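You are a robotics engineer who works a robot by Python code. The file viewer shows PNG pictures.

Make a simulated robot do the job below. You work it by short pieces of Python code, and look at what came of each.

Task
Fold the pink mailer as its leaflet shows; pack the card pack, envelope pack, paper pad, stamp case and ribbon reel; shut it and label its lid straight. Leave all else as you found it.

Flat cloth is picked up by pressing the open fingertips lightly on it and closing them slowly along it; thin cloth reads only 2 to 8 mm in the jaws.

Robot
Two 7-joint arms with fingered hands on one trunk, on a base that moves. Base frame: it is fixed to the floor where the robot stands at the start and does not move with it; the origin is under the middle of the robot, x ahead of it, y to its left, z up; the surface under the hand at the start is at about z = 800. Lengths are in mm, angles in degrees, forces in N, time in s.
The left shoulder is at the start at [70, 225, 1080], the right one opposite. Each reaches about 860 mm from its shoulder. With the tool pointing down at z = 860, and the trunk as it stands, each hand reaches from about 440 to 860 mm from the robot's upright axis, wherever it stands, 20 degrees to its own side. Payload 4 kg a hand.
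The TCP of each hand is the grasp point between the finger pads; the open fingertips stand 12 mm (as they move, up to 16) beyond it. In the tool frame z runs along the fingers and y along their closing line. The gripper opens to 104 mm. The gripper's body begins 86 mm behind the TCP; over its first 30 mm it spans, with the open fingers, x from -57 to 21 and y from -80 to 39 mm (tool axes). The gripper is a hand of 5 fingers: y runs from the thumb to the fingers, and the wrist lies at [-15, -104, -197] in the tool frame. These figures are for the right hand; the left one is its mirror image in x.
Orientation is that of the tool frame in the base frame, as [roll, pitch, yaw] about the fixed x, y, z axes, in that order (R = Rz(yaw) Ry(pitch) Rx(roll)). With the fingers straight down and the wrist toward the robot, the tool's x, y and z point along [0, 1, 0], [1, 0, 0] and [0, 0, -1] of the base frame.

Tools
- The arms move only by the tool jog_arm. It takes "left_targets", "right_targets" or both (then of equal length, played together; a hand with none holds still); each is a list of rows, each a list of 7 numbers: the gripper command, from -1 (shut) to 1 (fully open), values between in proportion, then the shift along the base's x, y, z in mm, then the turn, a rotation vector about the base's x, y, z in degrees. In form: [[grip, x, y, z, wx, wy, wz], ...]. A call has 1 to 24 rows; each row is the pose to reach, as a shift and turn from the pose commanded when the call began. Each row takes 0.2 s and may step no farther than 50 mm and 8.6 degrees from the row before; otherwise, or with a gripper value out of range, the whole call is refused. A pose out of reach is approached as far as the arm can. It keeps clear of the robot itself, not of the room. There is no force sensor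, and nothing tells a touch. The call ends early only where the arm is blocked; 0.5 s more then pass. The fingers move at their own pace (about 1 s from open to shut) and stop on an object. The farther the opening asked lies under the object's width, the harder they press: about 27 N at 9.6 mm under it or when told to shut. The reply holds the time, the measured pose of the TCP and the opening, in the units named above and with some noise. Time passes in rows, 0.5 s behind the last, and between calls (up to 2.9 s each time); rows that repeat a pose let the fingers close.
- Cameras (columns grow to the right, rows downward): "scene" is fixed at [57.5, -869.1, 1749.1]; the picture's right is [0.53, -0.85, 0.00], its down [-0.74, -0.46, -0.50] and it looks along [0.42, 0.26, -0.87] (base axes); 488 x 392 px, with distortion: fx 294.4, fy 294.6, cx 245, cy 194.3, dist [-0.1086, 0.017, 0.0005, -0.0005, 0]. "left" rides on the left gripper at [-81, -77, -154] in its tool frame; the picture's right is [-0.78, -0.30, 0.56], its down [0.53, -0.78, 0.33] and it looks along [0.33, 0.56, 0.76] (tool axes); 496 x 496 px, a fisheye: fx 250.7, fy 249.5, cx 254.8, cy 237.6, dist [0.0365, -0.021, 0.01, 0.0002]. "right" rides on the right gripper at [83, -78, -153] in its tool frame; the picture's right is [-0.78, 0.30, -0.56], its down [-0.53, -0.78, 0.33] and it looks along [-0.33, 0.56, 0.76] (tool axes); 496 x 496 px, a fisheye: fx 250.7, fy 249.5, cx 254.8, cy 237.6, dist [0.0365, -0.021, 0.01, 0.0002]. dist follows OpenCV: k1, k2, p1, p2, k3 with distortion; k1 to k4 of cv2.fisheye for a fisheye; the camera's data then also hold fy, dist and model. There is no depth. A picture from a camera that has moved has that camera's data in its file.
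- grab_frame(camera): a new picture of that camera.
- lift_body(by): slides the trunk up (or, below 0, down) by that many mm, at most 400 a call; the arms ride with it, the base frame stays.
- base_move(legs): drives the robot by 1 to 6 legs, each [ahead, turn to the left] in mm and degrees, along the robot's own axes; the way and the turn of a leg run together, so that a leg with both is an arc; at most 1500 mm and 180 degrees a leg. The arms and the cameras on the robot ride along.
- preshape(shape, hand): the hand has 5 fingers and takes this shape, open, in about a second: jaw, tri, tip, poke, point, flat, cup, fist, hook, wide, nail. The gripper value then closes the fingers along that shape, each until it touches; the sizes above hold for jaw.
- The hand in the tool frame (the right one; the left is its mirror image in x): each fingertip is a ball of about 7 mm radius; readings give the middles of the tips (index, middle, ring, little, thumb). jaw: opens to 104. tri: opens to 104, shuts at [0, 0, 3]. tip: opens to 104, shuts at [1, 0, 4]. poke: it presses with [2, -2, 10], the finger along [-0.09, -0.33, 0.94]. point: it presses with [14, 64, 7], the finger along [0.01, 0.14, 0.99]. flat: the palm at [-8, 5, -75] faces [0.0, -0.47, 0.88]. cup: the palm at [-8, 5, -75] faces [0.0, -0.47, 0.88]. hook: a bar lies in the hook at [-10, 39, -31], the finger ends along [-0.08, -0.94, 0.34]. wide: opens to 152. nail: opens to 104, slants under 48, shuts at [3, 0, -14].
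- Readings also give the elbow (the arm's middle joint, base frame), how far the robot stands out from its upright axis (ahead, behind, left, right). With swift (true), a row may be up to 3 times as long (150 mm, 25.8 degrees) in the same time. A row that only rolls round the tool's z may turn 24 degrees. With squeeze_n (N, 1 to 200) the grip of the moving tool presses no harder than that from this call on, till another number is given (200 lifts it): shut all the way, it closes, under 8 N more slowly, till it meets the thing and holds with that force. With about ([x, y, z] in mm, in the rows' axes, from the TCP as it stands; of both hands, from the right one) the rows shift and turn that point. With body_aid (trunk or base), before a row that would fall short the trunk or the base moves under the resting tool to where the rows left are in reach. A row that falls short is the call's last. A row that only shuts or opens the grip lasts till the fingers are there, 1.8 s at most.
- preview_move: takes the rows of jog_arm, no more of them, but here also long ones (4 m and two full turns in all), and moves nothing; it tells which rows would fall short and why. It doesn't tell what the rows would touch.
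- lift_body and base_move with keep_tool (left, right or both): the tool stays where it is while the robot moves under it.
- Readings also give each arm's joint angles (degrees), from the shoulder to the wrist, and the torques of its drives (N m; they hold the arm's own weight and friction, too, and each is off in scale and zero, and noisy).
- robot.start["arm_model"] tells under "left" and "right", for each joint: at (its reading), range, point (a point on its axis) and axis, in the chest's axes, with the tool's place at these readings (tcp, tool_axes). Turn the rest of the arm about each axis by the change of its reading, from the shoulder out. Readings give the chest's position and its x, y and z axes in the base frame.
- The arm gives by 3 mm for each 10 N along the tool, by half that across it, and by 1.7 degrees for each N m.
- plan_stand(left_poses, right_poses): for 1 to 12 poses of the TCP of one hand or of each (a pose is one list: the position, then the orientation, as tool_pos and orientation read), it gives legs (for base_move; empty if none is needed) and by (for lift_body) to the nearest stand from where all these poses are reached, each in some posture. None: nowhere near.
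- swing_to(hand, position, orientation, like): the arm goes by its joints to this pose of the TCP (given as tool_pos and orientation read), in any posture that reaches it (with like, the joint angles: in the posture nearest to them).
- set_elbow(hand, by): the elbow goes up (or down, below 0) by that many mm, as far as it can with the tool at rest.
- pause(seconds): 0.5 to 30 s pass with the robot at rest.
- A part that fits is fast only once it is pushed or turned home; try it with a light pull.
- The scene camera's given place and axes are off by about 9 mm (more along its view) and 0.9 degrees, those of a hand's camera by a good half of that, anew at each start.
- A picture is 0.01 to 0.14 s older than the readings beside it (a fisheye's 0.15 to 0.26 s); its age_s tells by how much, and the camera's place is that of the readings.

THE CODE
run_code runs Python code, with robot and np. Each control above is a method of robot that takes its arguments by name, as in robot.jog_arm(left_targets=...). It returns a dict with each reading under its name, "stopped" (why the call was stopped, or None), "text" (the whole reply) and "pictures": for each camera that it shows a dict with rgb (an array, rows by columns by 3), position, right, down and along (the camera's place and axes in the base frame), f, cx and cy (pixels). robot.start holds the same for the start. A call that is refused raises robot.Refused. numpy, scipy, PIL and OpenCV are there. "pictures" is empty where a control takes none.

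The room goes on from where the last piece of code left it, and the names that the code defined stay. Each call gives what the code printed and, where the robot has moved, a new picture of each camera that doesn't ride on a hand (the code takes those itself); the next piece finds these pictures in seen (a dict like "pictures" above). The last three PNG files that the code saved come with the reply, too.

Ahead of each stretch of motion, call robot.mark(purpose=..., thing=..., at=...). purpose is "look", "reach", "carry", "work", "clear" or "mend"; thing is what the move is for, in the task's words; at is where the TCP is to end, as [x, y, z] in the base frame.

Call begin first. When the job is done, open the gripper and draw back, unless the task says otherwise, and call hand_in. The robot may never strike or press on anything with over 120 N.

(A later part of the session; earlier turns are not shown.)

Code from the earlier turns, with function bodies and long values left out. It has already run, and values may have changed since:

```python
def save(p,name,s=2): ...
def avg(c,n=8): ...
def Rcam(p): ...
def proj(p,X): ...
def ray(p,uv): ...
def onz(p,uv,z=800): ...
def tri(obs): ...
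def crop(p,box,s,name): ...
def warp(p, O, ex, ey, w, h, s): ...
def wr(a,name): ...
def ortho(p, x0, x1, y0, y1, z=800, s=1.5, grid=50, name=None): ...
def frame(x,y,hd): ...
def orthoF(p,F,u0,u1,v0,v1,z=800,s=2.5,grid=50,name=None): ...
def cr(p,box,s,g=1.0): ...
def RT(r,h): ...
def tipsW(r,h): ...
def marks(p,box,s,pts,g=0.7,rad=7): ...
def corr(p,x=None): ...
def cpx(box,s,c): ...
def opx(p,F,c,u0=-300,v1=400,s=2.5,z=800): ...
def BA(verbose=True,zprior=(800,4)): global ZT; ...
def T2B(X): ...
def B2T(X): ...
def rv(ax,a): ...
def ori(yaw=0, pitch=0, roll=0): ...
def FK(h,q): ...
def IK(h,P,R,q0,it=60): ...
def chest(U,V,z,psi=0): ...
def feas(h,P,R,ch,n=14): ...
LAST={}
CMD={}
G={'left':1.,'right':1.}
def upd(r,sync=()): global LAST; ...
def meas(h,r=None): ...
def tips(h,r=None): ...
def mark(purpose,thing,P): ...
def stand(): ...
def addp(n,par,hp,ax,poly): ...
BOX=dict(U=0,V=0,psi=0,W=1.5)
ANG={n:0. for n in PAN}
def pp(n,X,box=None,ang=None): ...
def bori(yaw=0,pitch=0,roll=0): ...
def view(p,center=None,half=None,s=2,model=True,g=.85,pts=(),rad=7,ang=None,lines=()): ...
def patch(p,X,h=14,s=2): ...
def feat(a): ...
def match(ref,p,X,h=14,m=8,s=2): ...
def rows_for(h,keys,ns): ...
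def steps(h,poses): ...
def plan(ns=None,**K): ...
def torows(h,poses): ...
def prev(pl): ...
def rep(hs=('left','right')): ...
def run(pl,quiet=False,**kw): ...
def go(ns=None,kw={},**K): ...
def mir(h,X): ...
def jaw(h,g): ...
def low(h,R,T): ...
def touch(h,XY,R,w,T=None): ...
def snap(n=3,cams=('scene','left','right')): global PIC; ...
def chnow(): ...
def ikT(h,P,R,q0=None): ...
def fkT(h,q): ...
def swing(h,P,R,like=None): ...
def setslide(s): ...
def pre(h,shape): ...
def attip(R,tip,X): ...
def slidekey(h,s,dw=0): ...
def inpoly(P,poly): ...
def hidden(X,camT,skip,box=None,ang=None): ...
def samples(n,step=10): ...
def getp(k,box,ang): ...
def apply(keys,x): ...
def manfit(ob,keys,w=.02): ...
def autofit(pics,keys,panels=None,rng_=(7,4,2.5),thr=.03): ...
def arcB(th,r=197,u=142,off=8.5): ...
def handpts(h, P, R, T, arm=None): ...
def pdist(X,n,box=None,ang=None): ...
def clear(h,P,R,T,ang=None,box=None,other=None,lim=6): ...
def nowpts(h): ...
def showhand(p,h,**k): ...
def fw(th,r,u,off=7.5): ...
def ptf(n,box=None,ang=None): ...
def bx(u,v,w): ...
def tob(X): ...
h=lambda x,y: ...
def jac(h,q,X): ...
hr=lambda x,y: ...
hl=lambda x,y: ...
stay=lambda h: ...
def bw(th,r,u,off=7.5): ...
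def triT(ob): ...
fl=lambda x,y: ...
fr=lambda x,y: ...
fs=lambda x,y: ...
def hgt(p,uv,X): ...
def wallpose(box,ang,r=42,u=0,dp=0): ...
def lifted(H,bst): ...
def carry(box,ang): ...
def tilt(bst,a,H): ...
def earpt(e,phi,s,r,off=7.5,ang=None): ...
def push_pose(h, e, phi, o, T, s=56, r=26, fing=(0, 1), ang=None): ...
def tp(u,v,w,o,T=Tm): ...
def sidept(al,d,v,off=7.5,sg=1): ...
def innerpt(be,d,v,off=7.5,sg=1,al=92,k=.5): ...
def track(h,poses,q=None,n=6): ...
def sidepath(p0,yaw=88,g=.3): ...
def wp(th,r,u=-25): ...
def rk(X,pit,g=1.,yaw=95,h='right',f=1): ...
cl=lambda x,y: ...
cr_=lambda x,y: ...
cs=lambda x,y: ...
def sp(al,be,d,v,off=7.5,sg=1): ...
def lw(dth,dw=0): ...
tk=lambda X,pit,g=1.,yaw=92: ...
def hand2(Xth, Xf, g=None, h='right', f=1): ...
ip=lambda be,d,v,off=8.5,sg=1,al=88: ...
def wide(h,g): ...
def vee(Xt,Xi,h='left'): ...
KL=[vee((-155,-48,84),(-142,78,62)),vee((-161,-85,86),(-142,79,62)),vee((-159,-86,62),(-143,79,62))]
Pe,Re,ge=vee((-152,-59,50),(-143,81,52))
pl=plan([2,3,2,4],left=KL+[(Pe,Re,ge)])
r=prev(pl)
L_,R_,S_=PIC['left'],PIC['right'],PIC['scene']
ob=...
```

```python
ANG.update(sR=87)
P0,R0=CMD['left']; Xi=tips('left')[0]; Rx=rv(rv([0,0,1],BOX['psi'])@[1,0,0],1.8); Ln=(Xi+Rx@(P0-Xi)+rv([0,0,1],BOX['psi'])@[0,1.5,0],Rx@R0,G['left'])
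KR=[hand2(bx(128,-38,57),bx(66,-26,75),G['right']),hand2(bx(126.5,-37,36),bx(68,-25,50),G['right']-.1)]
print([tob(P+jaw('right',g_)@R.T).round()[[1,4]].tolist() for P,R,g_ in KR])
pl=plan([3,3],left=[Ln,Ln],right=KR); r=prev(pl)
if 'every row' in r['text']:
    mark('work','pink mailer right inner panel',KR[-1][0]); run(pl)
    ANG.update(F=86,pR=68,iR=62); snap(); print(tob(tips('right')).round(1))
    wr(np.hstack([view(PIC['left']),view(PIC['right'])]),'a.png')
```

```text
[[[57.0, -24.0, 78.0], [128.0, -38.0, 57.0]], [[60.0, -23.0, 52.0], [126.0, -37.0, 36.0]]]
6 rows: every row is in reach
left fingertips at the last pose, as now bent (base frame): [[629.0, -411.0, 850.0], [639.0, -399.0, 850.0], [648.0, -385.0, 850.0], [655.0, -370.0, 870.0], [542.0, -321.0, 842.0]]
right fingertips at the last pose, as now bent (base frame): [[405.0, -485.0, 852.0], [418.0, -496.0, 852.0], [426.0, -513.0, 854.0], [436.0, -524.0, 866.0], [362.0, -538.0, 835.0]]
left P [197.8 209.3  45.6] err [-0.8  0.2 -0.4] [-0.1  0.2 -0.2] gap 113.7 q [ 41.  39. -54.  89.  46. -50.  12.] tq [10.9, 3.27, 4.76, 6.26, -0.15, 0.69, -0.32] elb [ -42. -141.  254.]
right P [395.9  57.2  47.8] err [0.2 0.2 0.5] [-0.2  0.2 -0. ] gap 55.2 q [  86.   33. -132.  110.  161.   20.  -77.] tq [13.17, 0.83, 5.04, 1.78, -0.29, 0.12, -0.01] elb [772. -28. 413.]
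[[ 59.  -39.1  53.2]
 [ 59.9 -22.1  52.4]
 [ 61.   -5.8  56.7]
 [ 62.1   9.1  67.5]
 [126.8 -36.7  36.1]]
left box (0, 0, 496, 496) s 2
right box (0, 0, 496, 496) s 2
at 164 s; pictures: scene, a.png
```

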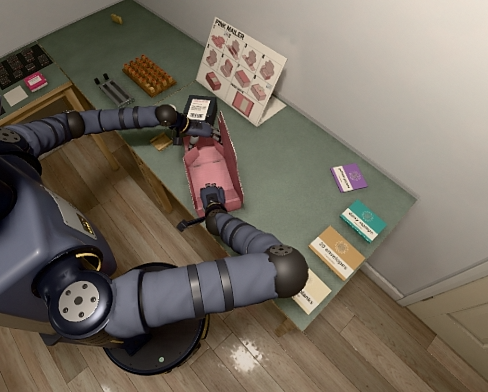

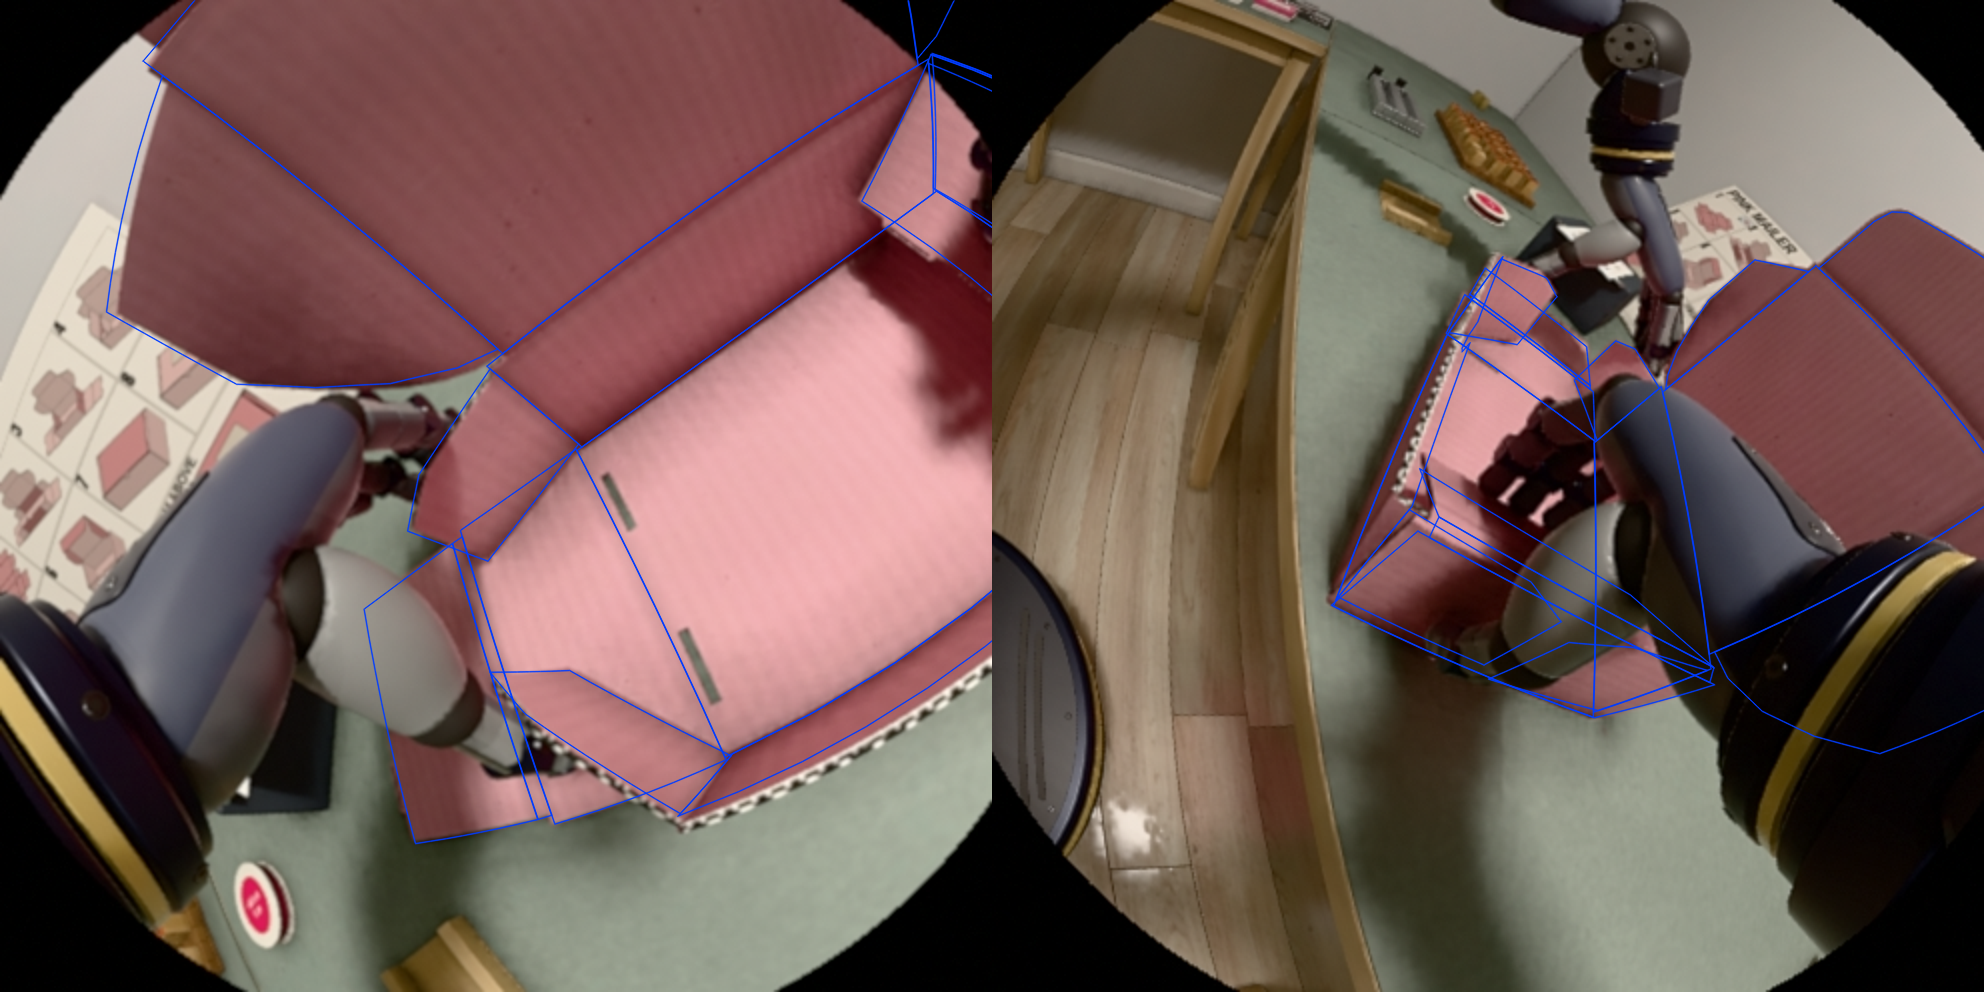

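```python
Pm,Rm=CMD['right']; print(tob(Pm),np.degrees(np.arcsin((Rm@[0,1,0])[2])))
KR=[(bx(105,-36.5,39),bori(90,16,0),-.55),(bx(111.5,-36.5,37),bori(90,15,0),-.95),(bx(112,-36.5,36),bori(90,15,0),-1.)]
pl=plan([4,3,2],right=KR); r=prev(pl)
if 'every row' in r['text']:
    mark('work','pink mailer right inner panel tabs',KR[-1][0]); run(pl)
    ANG.update(F=87,sR=90,pR=90,iR=90); snap(); print(tob(tips('right')).round(1),LAST['right_fingertips'])
    wr(np.hstack([view(PIC['left']),view(PIC['right'])]),'a.png')
```

```text
[ 93.4 -35.6  47.3] 14.709916134702315
9 rows: every row is in reach
right fingertips at the last pose, as now bent (base frame): [[391.0, -497.0, 841.0], [404.0, -508.0, 841.0], [416.0, -520.0, 845.0], [427.0, -531.0, 857.0], [351.0, -552.0, 824.0]]
left P [197.5 209.2  45.3] err [-1.1  0.2 -0.7] [-0.2  0.2 -0.2] gap 113.6 q [ 41.  39. -54.  89.  46. -50.  12.] tq [11.83, 1.66, 4.57, 6.66, 0.05, 0.92, -0.35] elb [ -42. -141.  254.]
right P [412.1  47.7  34.8] err [ 0.1 -0.3 -1.2] [ 0.   0.  -0.1] gap 21.2 q [  83.   37. -132.  110.  156.   18.  -78.] tq [13.95, -0.17, 5.84, 2.17, -0.33, 0.23, -0.01] elb [788. -40. 404.]
[[ 96.  -43.8  36.5]
 [ 95.7 -25.3  36.7]
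 [ 93.4  -8.6  40.3]
 [ 99.4   6.1  51.1]
 [122.7 -36.1  31. ]] [[7.1, 16.1, 2.6], [-11.4, 16.5, 2.5], [-28.1, 19.7, -0.4], [-42.8, 16.7, -12.4], [-0.6, -11.1, 1.0]]
left box (0, 0, 496, 496) s 2
right box (0, 0, 496, 496) s 2
at 167 s; pictures: scene, a.png
```

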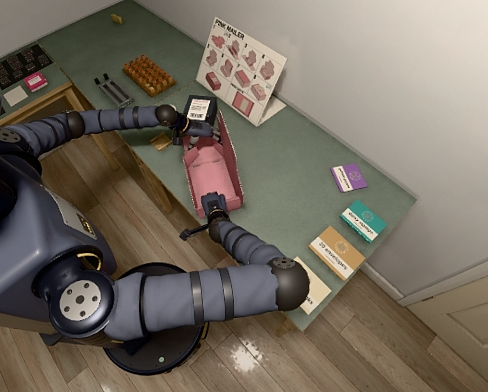

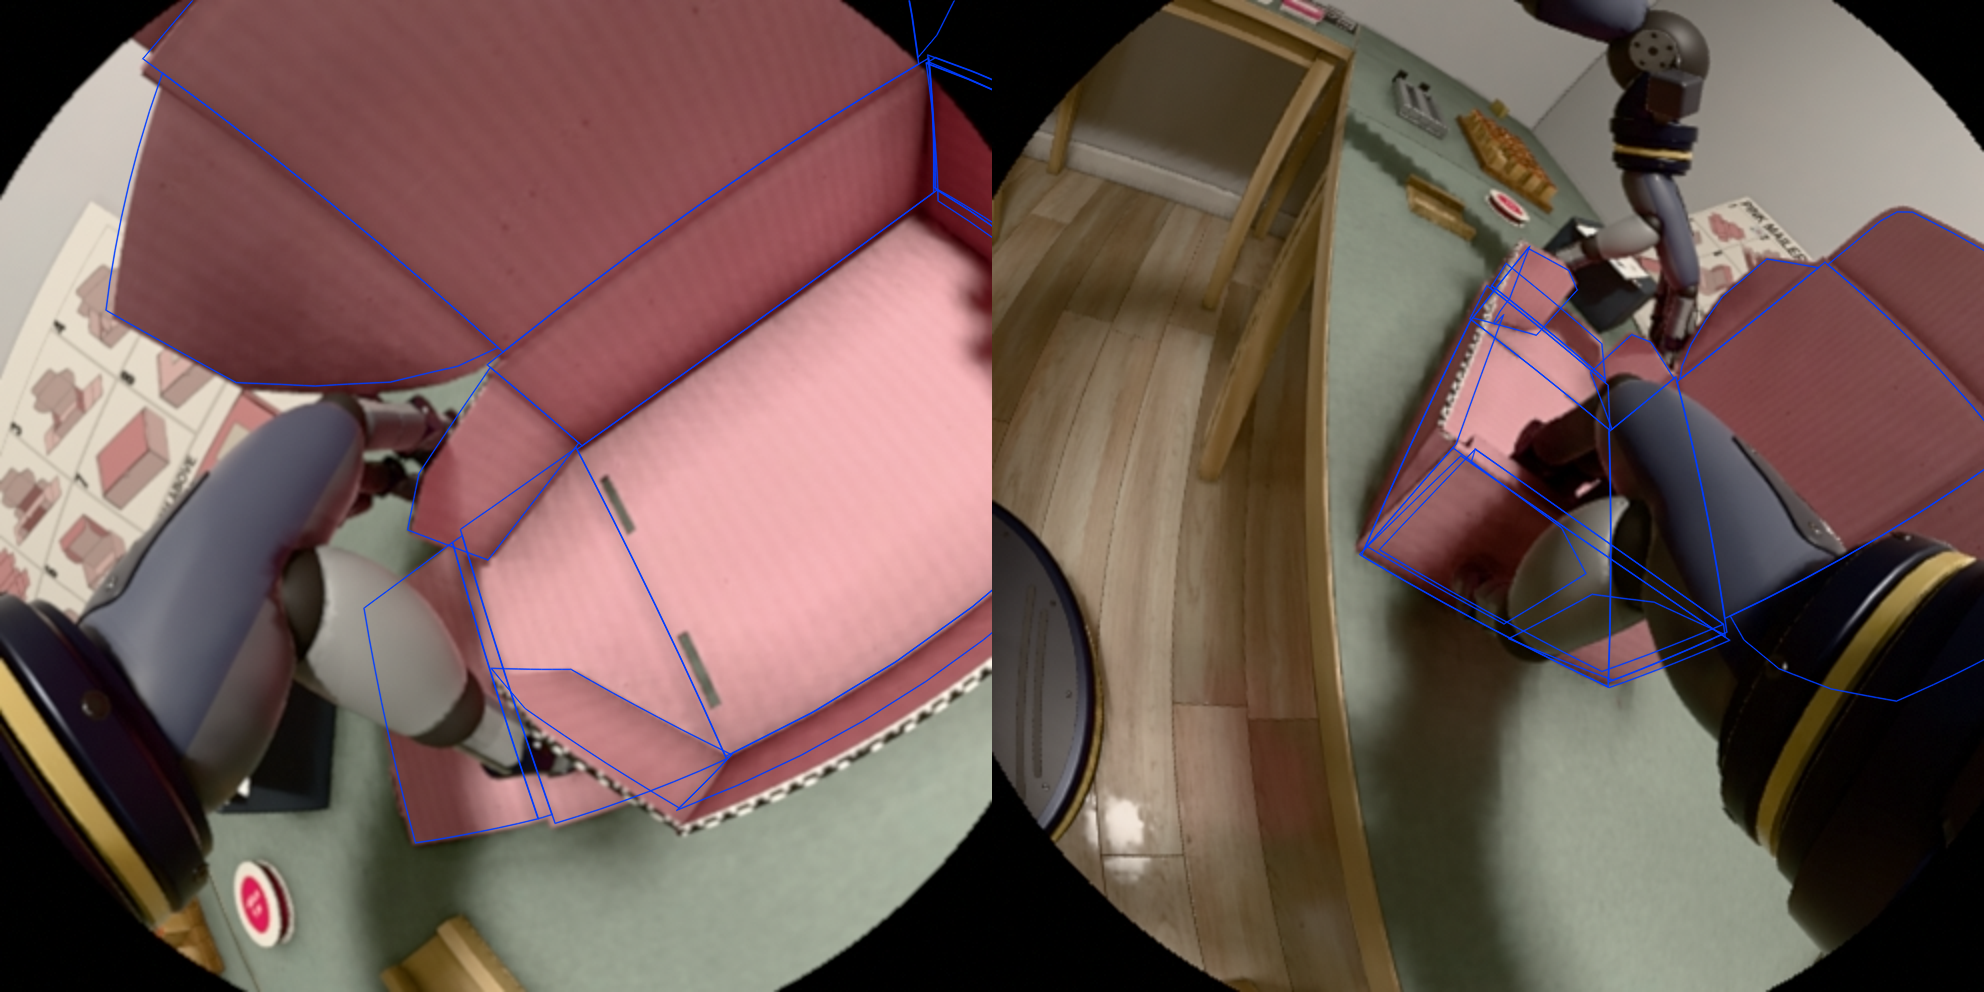

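```python
r=upd(robot.pause(seconds=1.5)); rep(); print(tob(tips('right')).round(1),LAST['right_fingertips'])
snap(); L_,R_,S_=PIC['left'],PIC['right'],PIC['scene']
wr(np.hstack([view(L_,center=(440,90),half=56,s=8,model=False,g=.6),view(R_,center=(240,235),half=56,s=8,model=False,g=.7)]),'a.png')
wr(np.hstack([view(L_,center=(440,90),half=56,s=8,model=True,g=.6),view(R_,center=(240,235),half=56,s=8,model=True,g=.7)]),'b.png')
```

```text
left P [197.7 209.3  45.3] err [-0.9  0.2 -0.7] [-0.2  0.2 -0.2] gap 113.6 q [ 41.  39. -54.  89.  46. -50.  12.] tq [11.57, 2.16, 4.57, 6.87, 0.02, 0.84, -0.29] elb [ -42. -141.  254.]
right P [412.1  47.4  34.6] err [ 0.1 -0.6 -1.4] [-0.  -0.1  0.1] gap 13.6 q [  83.   37. -132.  110.  156.   18.  -78.] tq [13.63, 0.34, 6.6, 1.38, -0.42, 0.35, 0.06] elb [788. -40. 404.]
[[101.3 -44.3  34.6]
 [100.1 -26.3  34.1]
 [ 99.8  -9.3  38.6]
 [100.8   4.2  49.3]
 [119.1 -38.1  32.4]] [[7.3, 10.7, 2.8], [-10.7, 11.7, 3.6], [-27.7, 13.1, -0.7], [-41.2, 14.9, -11.2], [1.1, -7.1, 0.4]]
left box (384, 34, 496, 146) s 8
right box (184, 179, 296, 291) s 8
left box (384, 34, 496, 146) s 8
right box (184, 179, 296, 291) s 8
at 168 s; pictures: scene, a.png, b.png
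```

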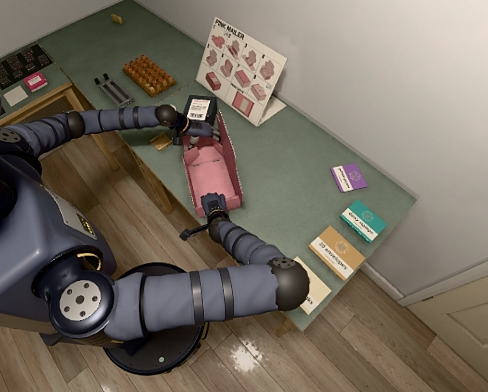

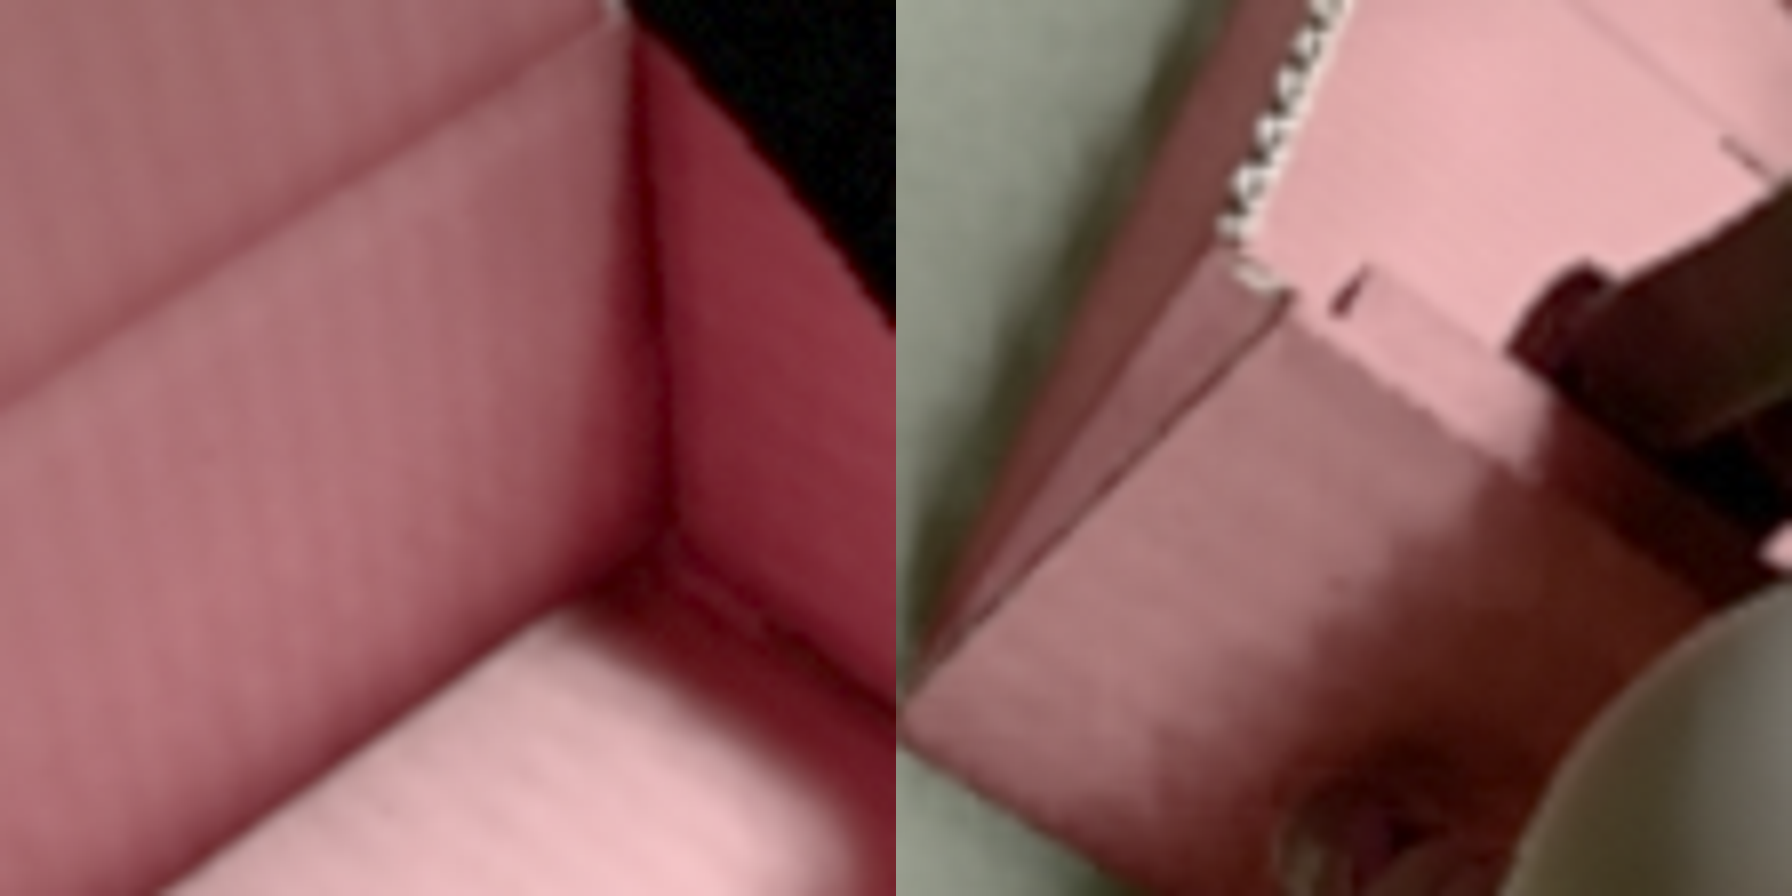

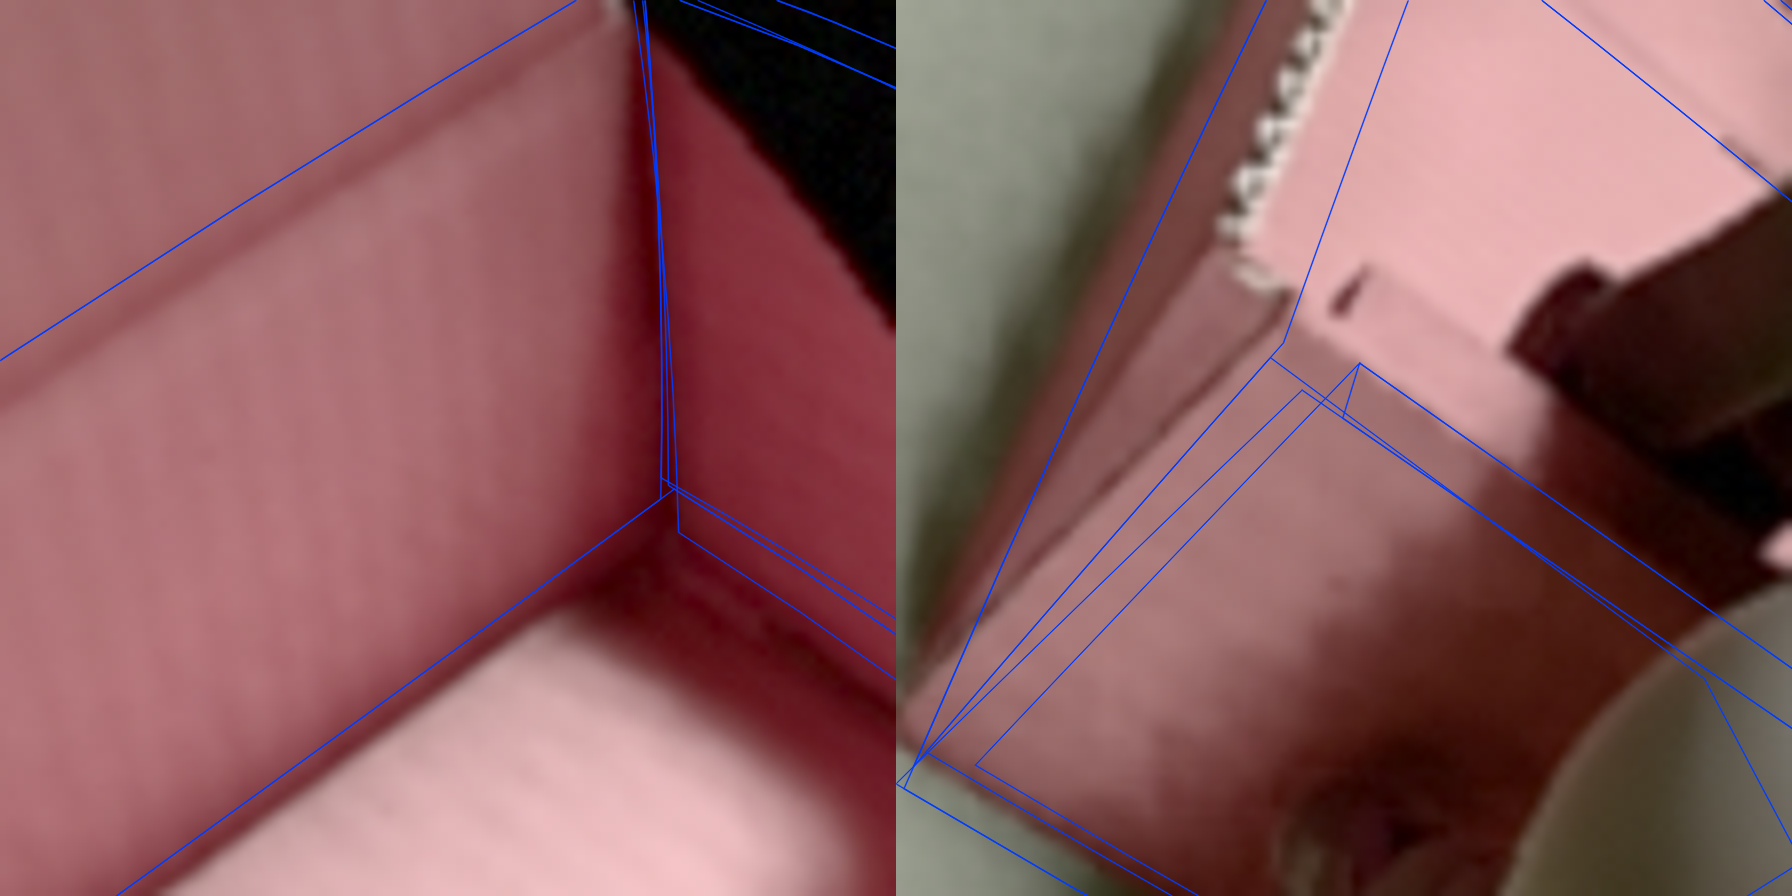

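```python
P0,R0=CMD['right']
mark('work','pink mailer right inner panel tabs',P0)
go([2,2,2],right=[(P0+[0,0,-4],R0,-1.),(P0+[0,0,-1],R0,-.6),(P0+rv([0,0,1],BOX['psi'])@[-4,0,0],R0,-.3)])
print(tob(tips('right')).round(1))
snap(); L_,R_,S_=PIC['left'],PIC['right'],PIC['scene']
wr(np.hstack([view(L_,center=(440,90),half=56,s=8,model=False,g=.6),view(R_,center=(240,235),half=56,s=8,model=False,g=.7)]),'b.png')
wr(np.hstack([view(PIC['left']),view(PIC['right'])]),'a.png')
```

```text
left P [197.7 209.3  45.2] err [-0.9  0.2 -0.8] [-0.1  0.3 -0.2] gap 113.6 q [ 41.  39. -54.  89.  46. -50.  12.] tq [12.04, 2.43, 4.96, 6.54, -0.21, 0.87, -0.34] elb [ -42. -141.  254.]
right P [407.9  49.8  35.3] err [-0.5  0.  -0.7] [ 0.   0.1 -0.1] gap 33.6 q [  83.   36. -132.  110.  156.   18.  -78.] tq [13.37, 0.14, 5.47, 1.68, -0.33, 0.18, -0.03] elb [786. -33. 403.]
[[ 83.7 -43.9  38.2]
 [ 84.3 -25.1  37.4]
 [ 84.5  -9.9  41.1]
 [ 84.6   5.7  54.5]
 [131.  -36.2  26.1]]
left box (384, 34, 496, 146) s 8
right box (184, 179, 296, 291) s 8
left box (0, 0, 496, 496) s 2
right box (0, 0, 496, 496) s 2
at 170 s; pictures: scene, b.png, a.png
```

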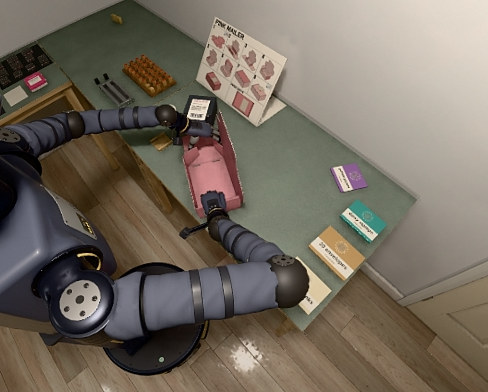

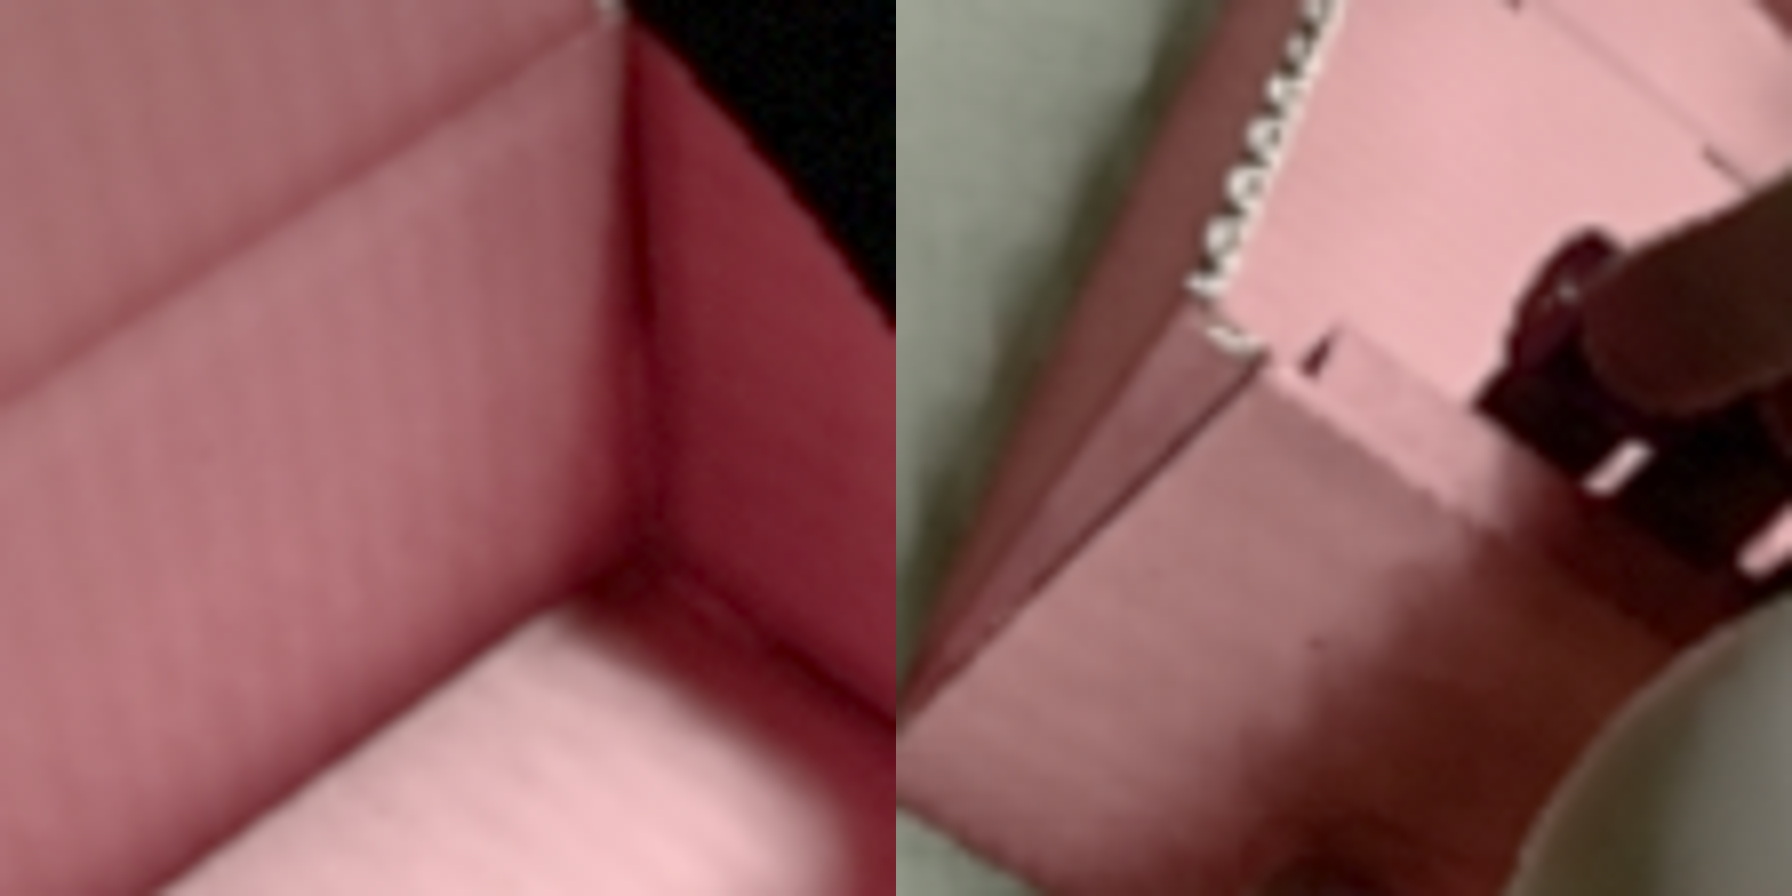

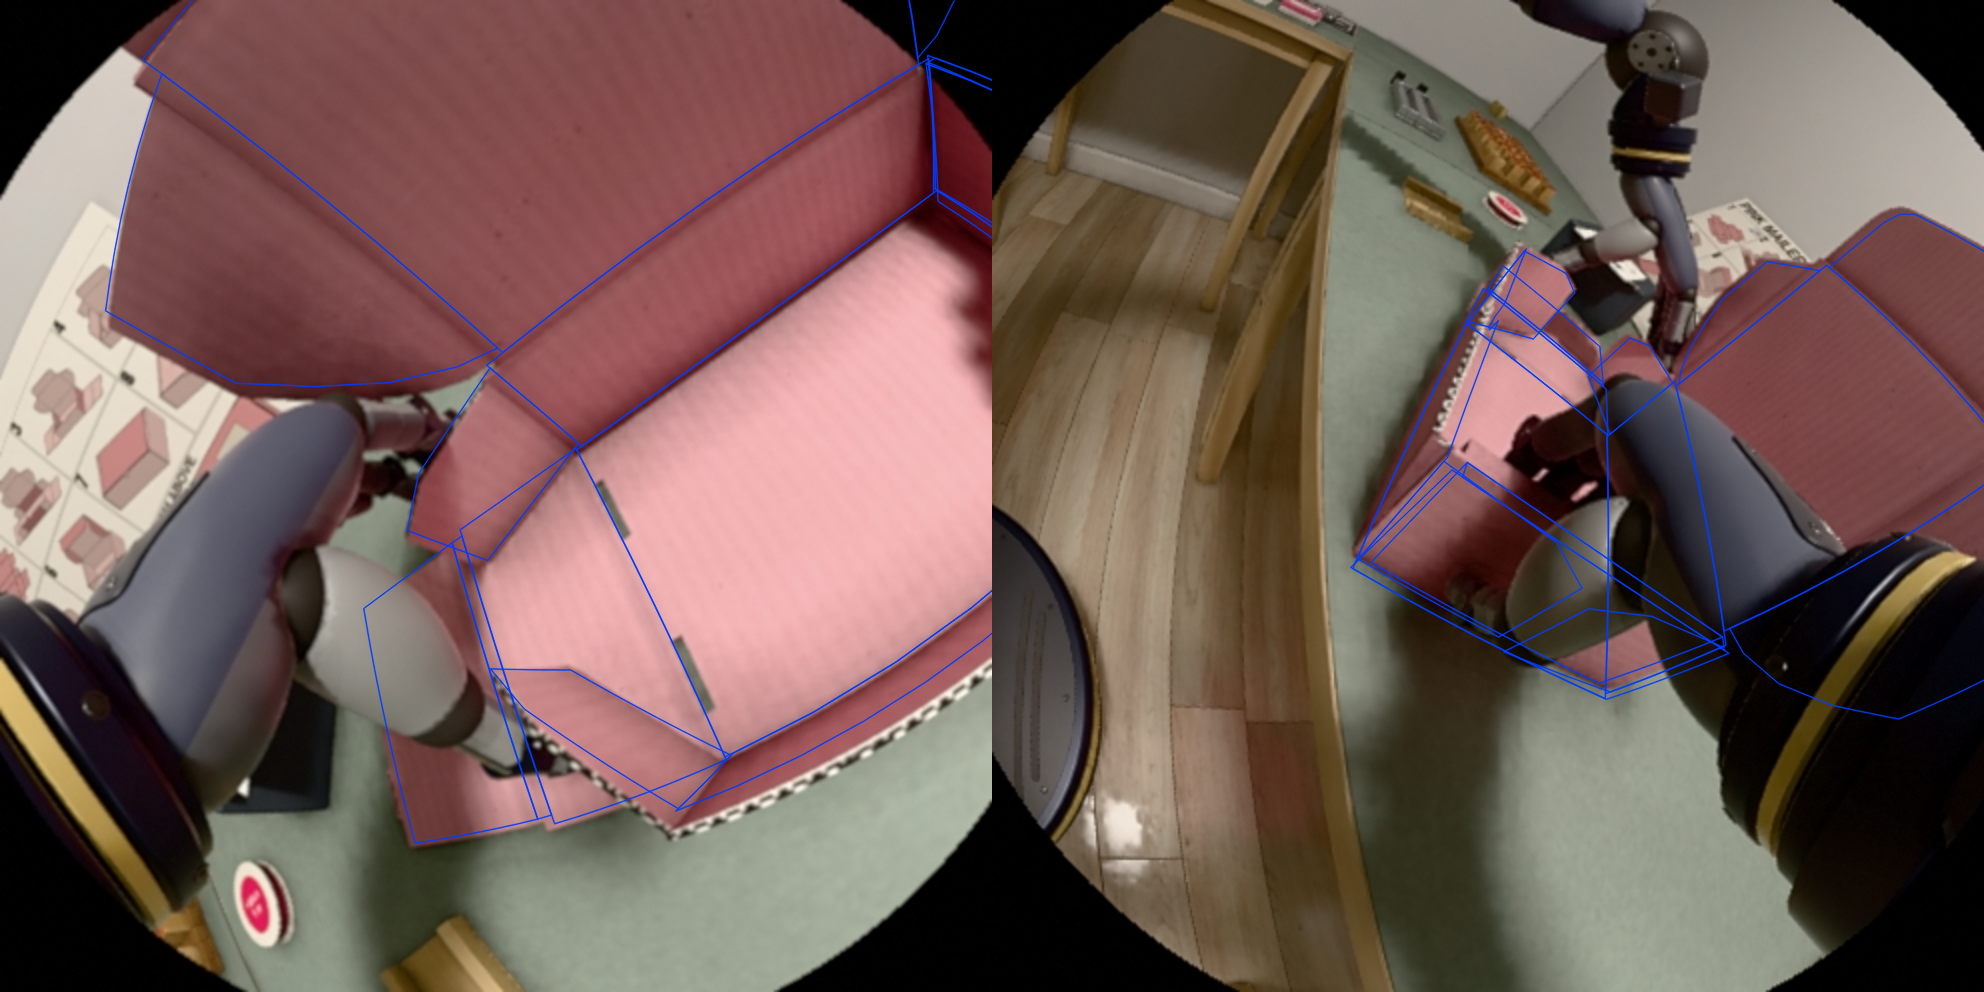

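```python
L_,R_,S_=PIC['left'],PIC['right'],PIC['scene']
ob=[(L_,'F',(-112.5,-149),hl(676,834)),(L_,'base',(-112.5,-74),hl(716,760)),(L_,'base',(-112.5,74),hl(574,454)),(L_,'eFL',(-183,-77.5),hl(570,668)),(L_,'eBL',(-183,77.5),hl(484,566)),(L_,'eBL',(-183,131.5),hl(407,540)),(L_,'lid',(-105,293.5),hl(135,84)),(L_,'iL',(-271,-68),hl(411,848)),(R_,'base',(115.5,-75),hr(1353,554)),(R_,'base',(115.5,75),hr(1606,690))]
manfit(ob,['U','V','psi','F','B','eFL','eBL'],w=.05)
ANG.update(eFR=90,eBR=90)
print(tob(CMD['right'][0]),tob(tips('left')).round())
KL=[vee((-147,-42,46),(-146,54,52)),vee((-126,-35,46),(-123,35,55)),vee((-102,-37,46),(-99,33,55)),vee((-85,-38,46),(-82,33,55))]
def earang(P,R,T,e,ang=None):
    X,r,l=handpts('left',P,R,T)
    for ph in range(160,0,-1):
        if (pdist(X,e,None,dict(ang or ANG,**{e:ph}))-r).min()<0: return ph
for P,R,g_ in KL:
    T=wide('left',g_); print(tob(P).round(),round(g_,2),earang(P,R,T,'eFL'),earang(P,R,T,'eBL'),{k:v for k,v in clear('left',P,R,T,other=nowpts('right'),lim=8).items() if k[0]!='e'})
```

```text
{'U': 323.4, 'V': 131.4, 'psi': -25.9, 'F': 84.0, 'B': 90.8, 'eFL': 56.5, 'eBL': 23.2} [-3.6  1.3  4.   0.5  0.2 -0.2 -2.  -1.1 -0.3  2.1 -2.7  0.5 -1.8 -4.8 -0.2 -0.   0.1  2.8  0.1  0.5]
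[112.1 -36.4  36. ] [[-139.   81.   50.]
 [-156.   81.   47.]
 [-172.   77.   48.]
 [-188.   74.   68.]
 [-150.  -48.   44.]]
[-150.    6.   52.] 0.08 58 42 {'wL:f0': 6.4, 'hands': (159, 'cam')}
[-128.   -0.   53.] -0.26 86 87 {'hands': (144, 'cam')}
[-104.   -2.   53.] -0.26 126 124 {'hands': (126, 'cam')}
[-87.  -3.  53.] -0.24 144 141 {'hands': (114, 'cam')}
at 170 s; pictures: none, as the robot has not moved
```

```python
P0,R0=CMD['right']
KL=[vee((-149,-42,44),(-145,56,50)),vee((-137,-35,44),(-134,35,52))]
mark('work','pink mailer left ears',KL[-1][0]); go([3,4],left=KL,right=[(P0,R0,-1.),(P0+[0,0,-1],R0,-1.)])
print(tob(tips('left')).round()); snap()
wr(np.hstack([view(PIC['left'],model=False),view(PIC['right'],model=False)]),'a.png')
```

```text
left P [197.3 190.8  50.4] err [-1.4 -0.9 -0.5] [ 0.1  0.2 -0. ] gap 57.1 q [ 35.  42. -52.  97.  37. -48.  22.] tq [11.28, 3.31, 4.56, 6.12, -0.07, 0.82, -0.43] elb [ -55. -167.  248.]
right P [408.2  48.   35.1] err [-0.2 -1.7  0.1] [ 0.1 -0.3  0.5] gap 2.0 q [  83.   36. -132.  110.  156.   18.  -78.] tq [14.14, 0.87, 5.23, 0.63, -0.03, 0.61, 0.2] elb [785. -32. 406.]
[[-136.   36.   52.]
 [-151.   32.   50.]
 [-168.   33.   55.]
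 [-183.   33.   67.]
 [-138.  -38.   42.]]
left box (0, 0, 496, 496) s 2
right box (0, 0, 496, 496) s 2
at 172 s; pictures: scene, a.png
```

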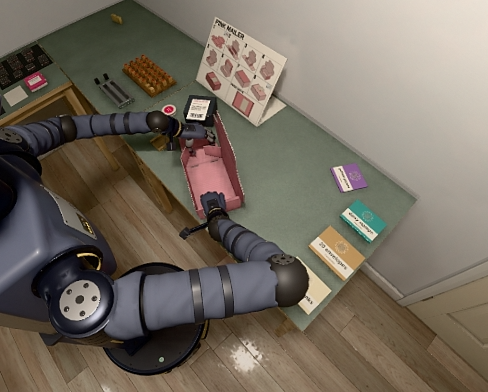

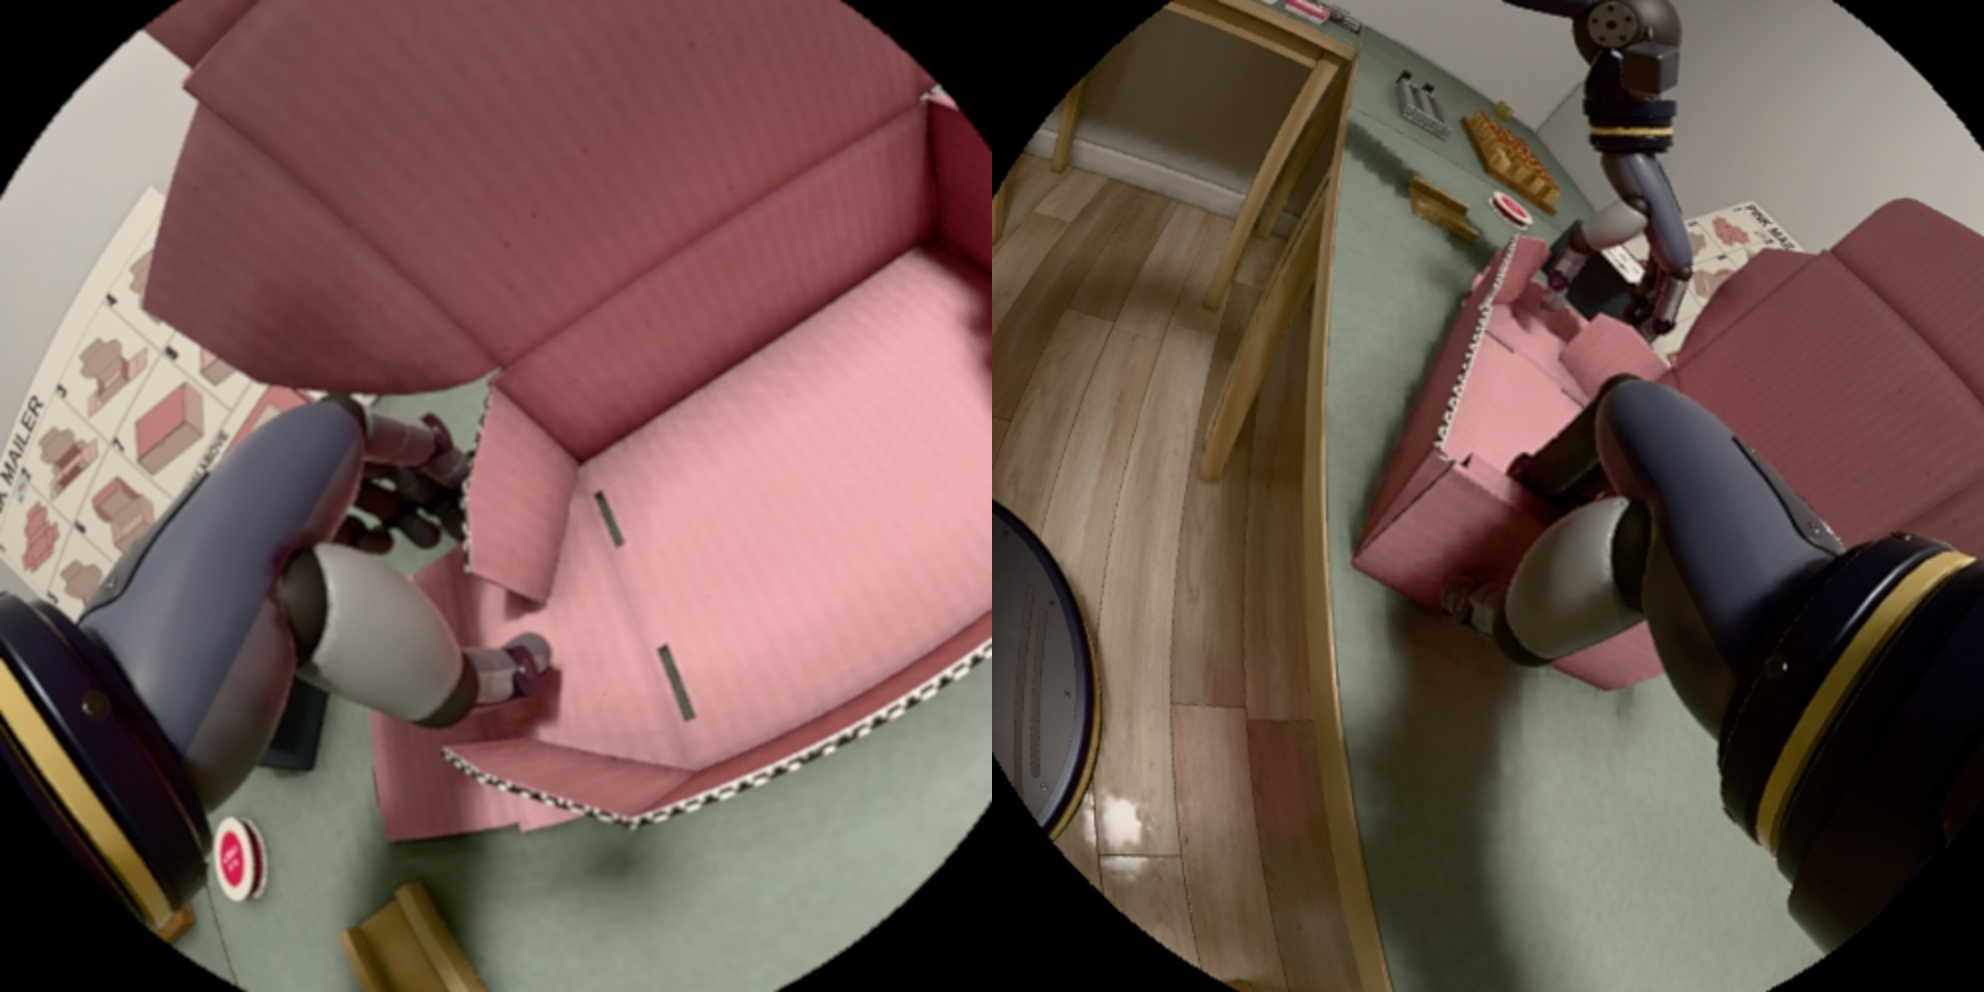

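```python
L_=PIC['left']
manfit([(L_,'F',(-112.5,-149),hl(632,822)),(L_,'base',(-112.5,-74),hl(695,768)),(L_,'base',(-112.5,74),hl(579,462)),(L_,'eFL',(-183,-77.5),hl(520,740)),(L_,'eFL',(-183,-131.5),hl(445,748)),(L_,'eBL',(-183,77.5),hl(545,603)),(L_,'eBL',(-183,131.5),hl(469,568)),(L_,'lid',(-105,293.5),hl(185,85)),(L_,'iL',(-271,-68),hl(388,840)),(L_,'base',(108,73),hl(937,232))],['U','V','psi','F','B','eFL','eBL'],w=.05)
print(tob(pp('eFL',[(-160,-144),(-183,-131.5)])).round(1),tob(tips('left')).round())
gL=G['left']; Tn=wide('left',gL); RLn=CMD['left'][1]
tl=lambda u,v,w:(attip(RLn,Tn[4],bx(u,v,w)),RLn,gL)
KL=[tl(-104,-37,46),tl(-86,-37,46),tl(-135,-33,70),tl(-158,-58,86),tl(-165,-76,72),tl(-164,-66,48),tl(-134,-40,46),tl(-102,-37,46),tl(-85,-38,46)]
for P,R,g_ in KL:
    print(tob(P).round(),earang(P,R,Tn,'eFL'),earang(P,R,Tn,'eBL'),{k:v for k,v in clear('left',P,R,Tn,other=nowpts('right'),lim=8).items() if k[:3]!='eBL'})
pl=plan([2,2,2,1,1,1,2,2,2],left=KL); r=robot.preview_move(left_targets=torows('left',pl['left'])); print(r['text'][:100])
```

```text
{'U': 323.4, 'V': 125.8, 'psi': -24.3, 'F': 83.0, 'B': 91.2, 'eFL': 29.1, 'eBL': 56.1} [-2.7  0.8  3.1 -0.5  1.7  0.8  4.  -1.2 -2.3  1.   0.4 -0.3 -0.4  0.5  1.   2.4  3.  -2.7 -0.8  0.1]
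[[-154.   -59.6   73.3]
 [-174.1  -46.9   62.2]] [[-137.   45.   52.]
 [-153.   41.   50.]
 [-169.   43.   55.]
 [-184.   44.   67.]
 [-141.  -29.   42.]]
[-105.   -2.   53.] 121 125 {'hands': (127, 'cam')}
[-87.  -2.  53.] 141 142 {'hands': (114, 'cam')}
[-136.    2.   77.] 73 67 {'hands': (163, 'cam')}
[-159.  -23.   93.] None None {'eFL:th': 5.7, 'hands': (198, 'cam')}
[-166.  -41.   79.] 14 None {'hands': (203, 'cam')}
[-165.  -31.   55.] 23 None {'eFL:th': 5.4, 'hands': (187, 'cam')}
[-135.   -5.   53.] 72 79 {'hands': (152, 'cam')}
[-103.   -2.   53.] 124 127 {'hands': (126, 'cam')}
[-86.  -3.  53.] 142 142 {'hands': (114, 'cam')}
every row is in reach
left fingertips at the last pose, as now bent (base frame): [[547.0, -422.0, 8
at 172 s; pictures: scene
```

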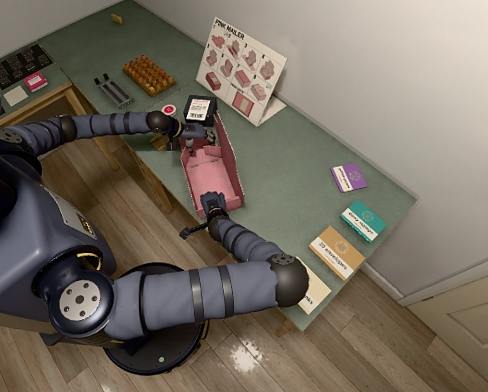

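```python
KL[3]=tl(-158,-57,89)
mark('work','pink mailer left ears',KL[-1][0]); go([2,2,2,1,1,1,2,2,2],left=KL)
ANG.update(eFL=138,eBL=138)
print(tob(tips('left')).round()); snap()
wr(np.hstack([view(PIC['left']),view(PIC['right'])]),'a.png')
```

```text
left P [244.2 157.8  53. ] err [ 0.  -0.3  0.1] [-0.   0.1 -0. ] gap 57.2 q [ 31.  39. -51. 104.  28. -54.  30.] tq [9.7, 3.32, 4.59, 6.73, -0.23, 1.02, -0.41] elb [ -40. -175.  226.]
right P [408.8  50.7  34.9] err [ 0.4  0.9 -0.1] [-0.2 -0.  -0. ] gap 0.0 q [  83.   36. -132.  110.  156.   18.  -78.] tq [13.25, 0.81, 5.93, 1.51, -0.41, 0.31, -0.02] elb [782. -36. 407.]
[[ -79.   32.   53.]
 [ -97.   32.   53.]
 [-113.   32.   58.]
 [-128.   33.   70.]
 [ -85.  -40.   45.]]
left box (0, 0, 496, 496) s 2
right box (0, 0, 496, 496) s 2
at 175 s; pictures: scene, a.png
```

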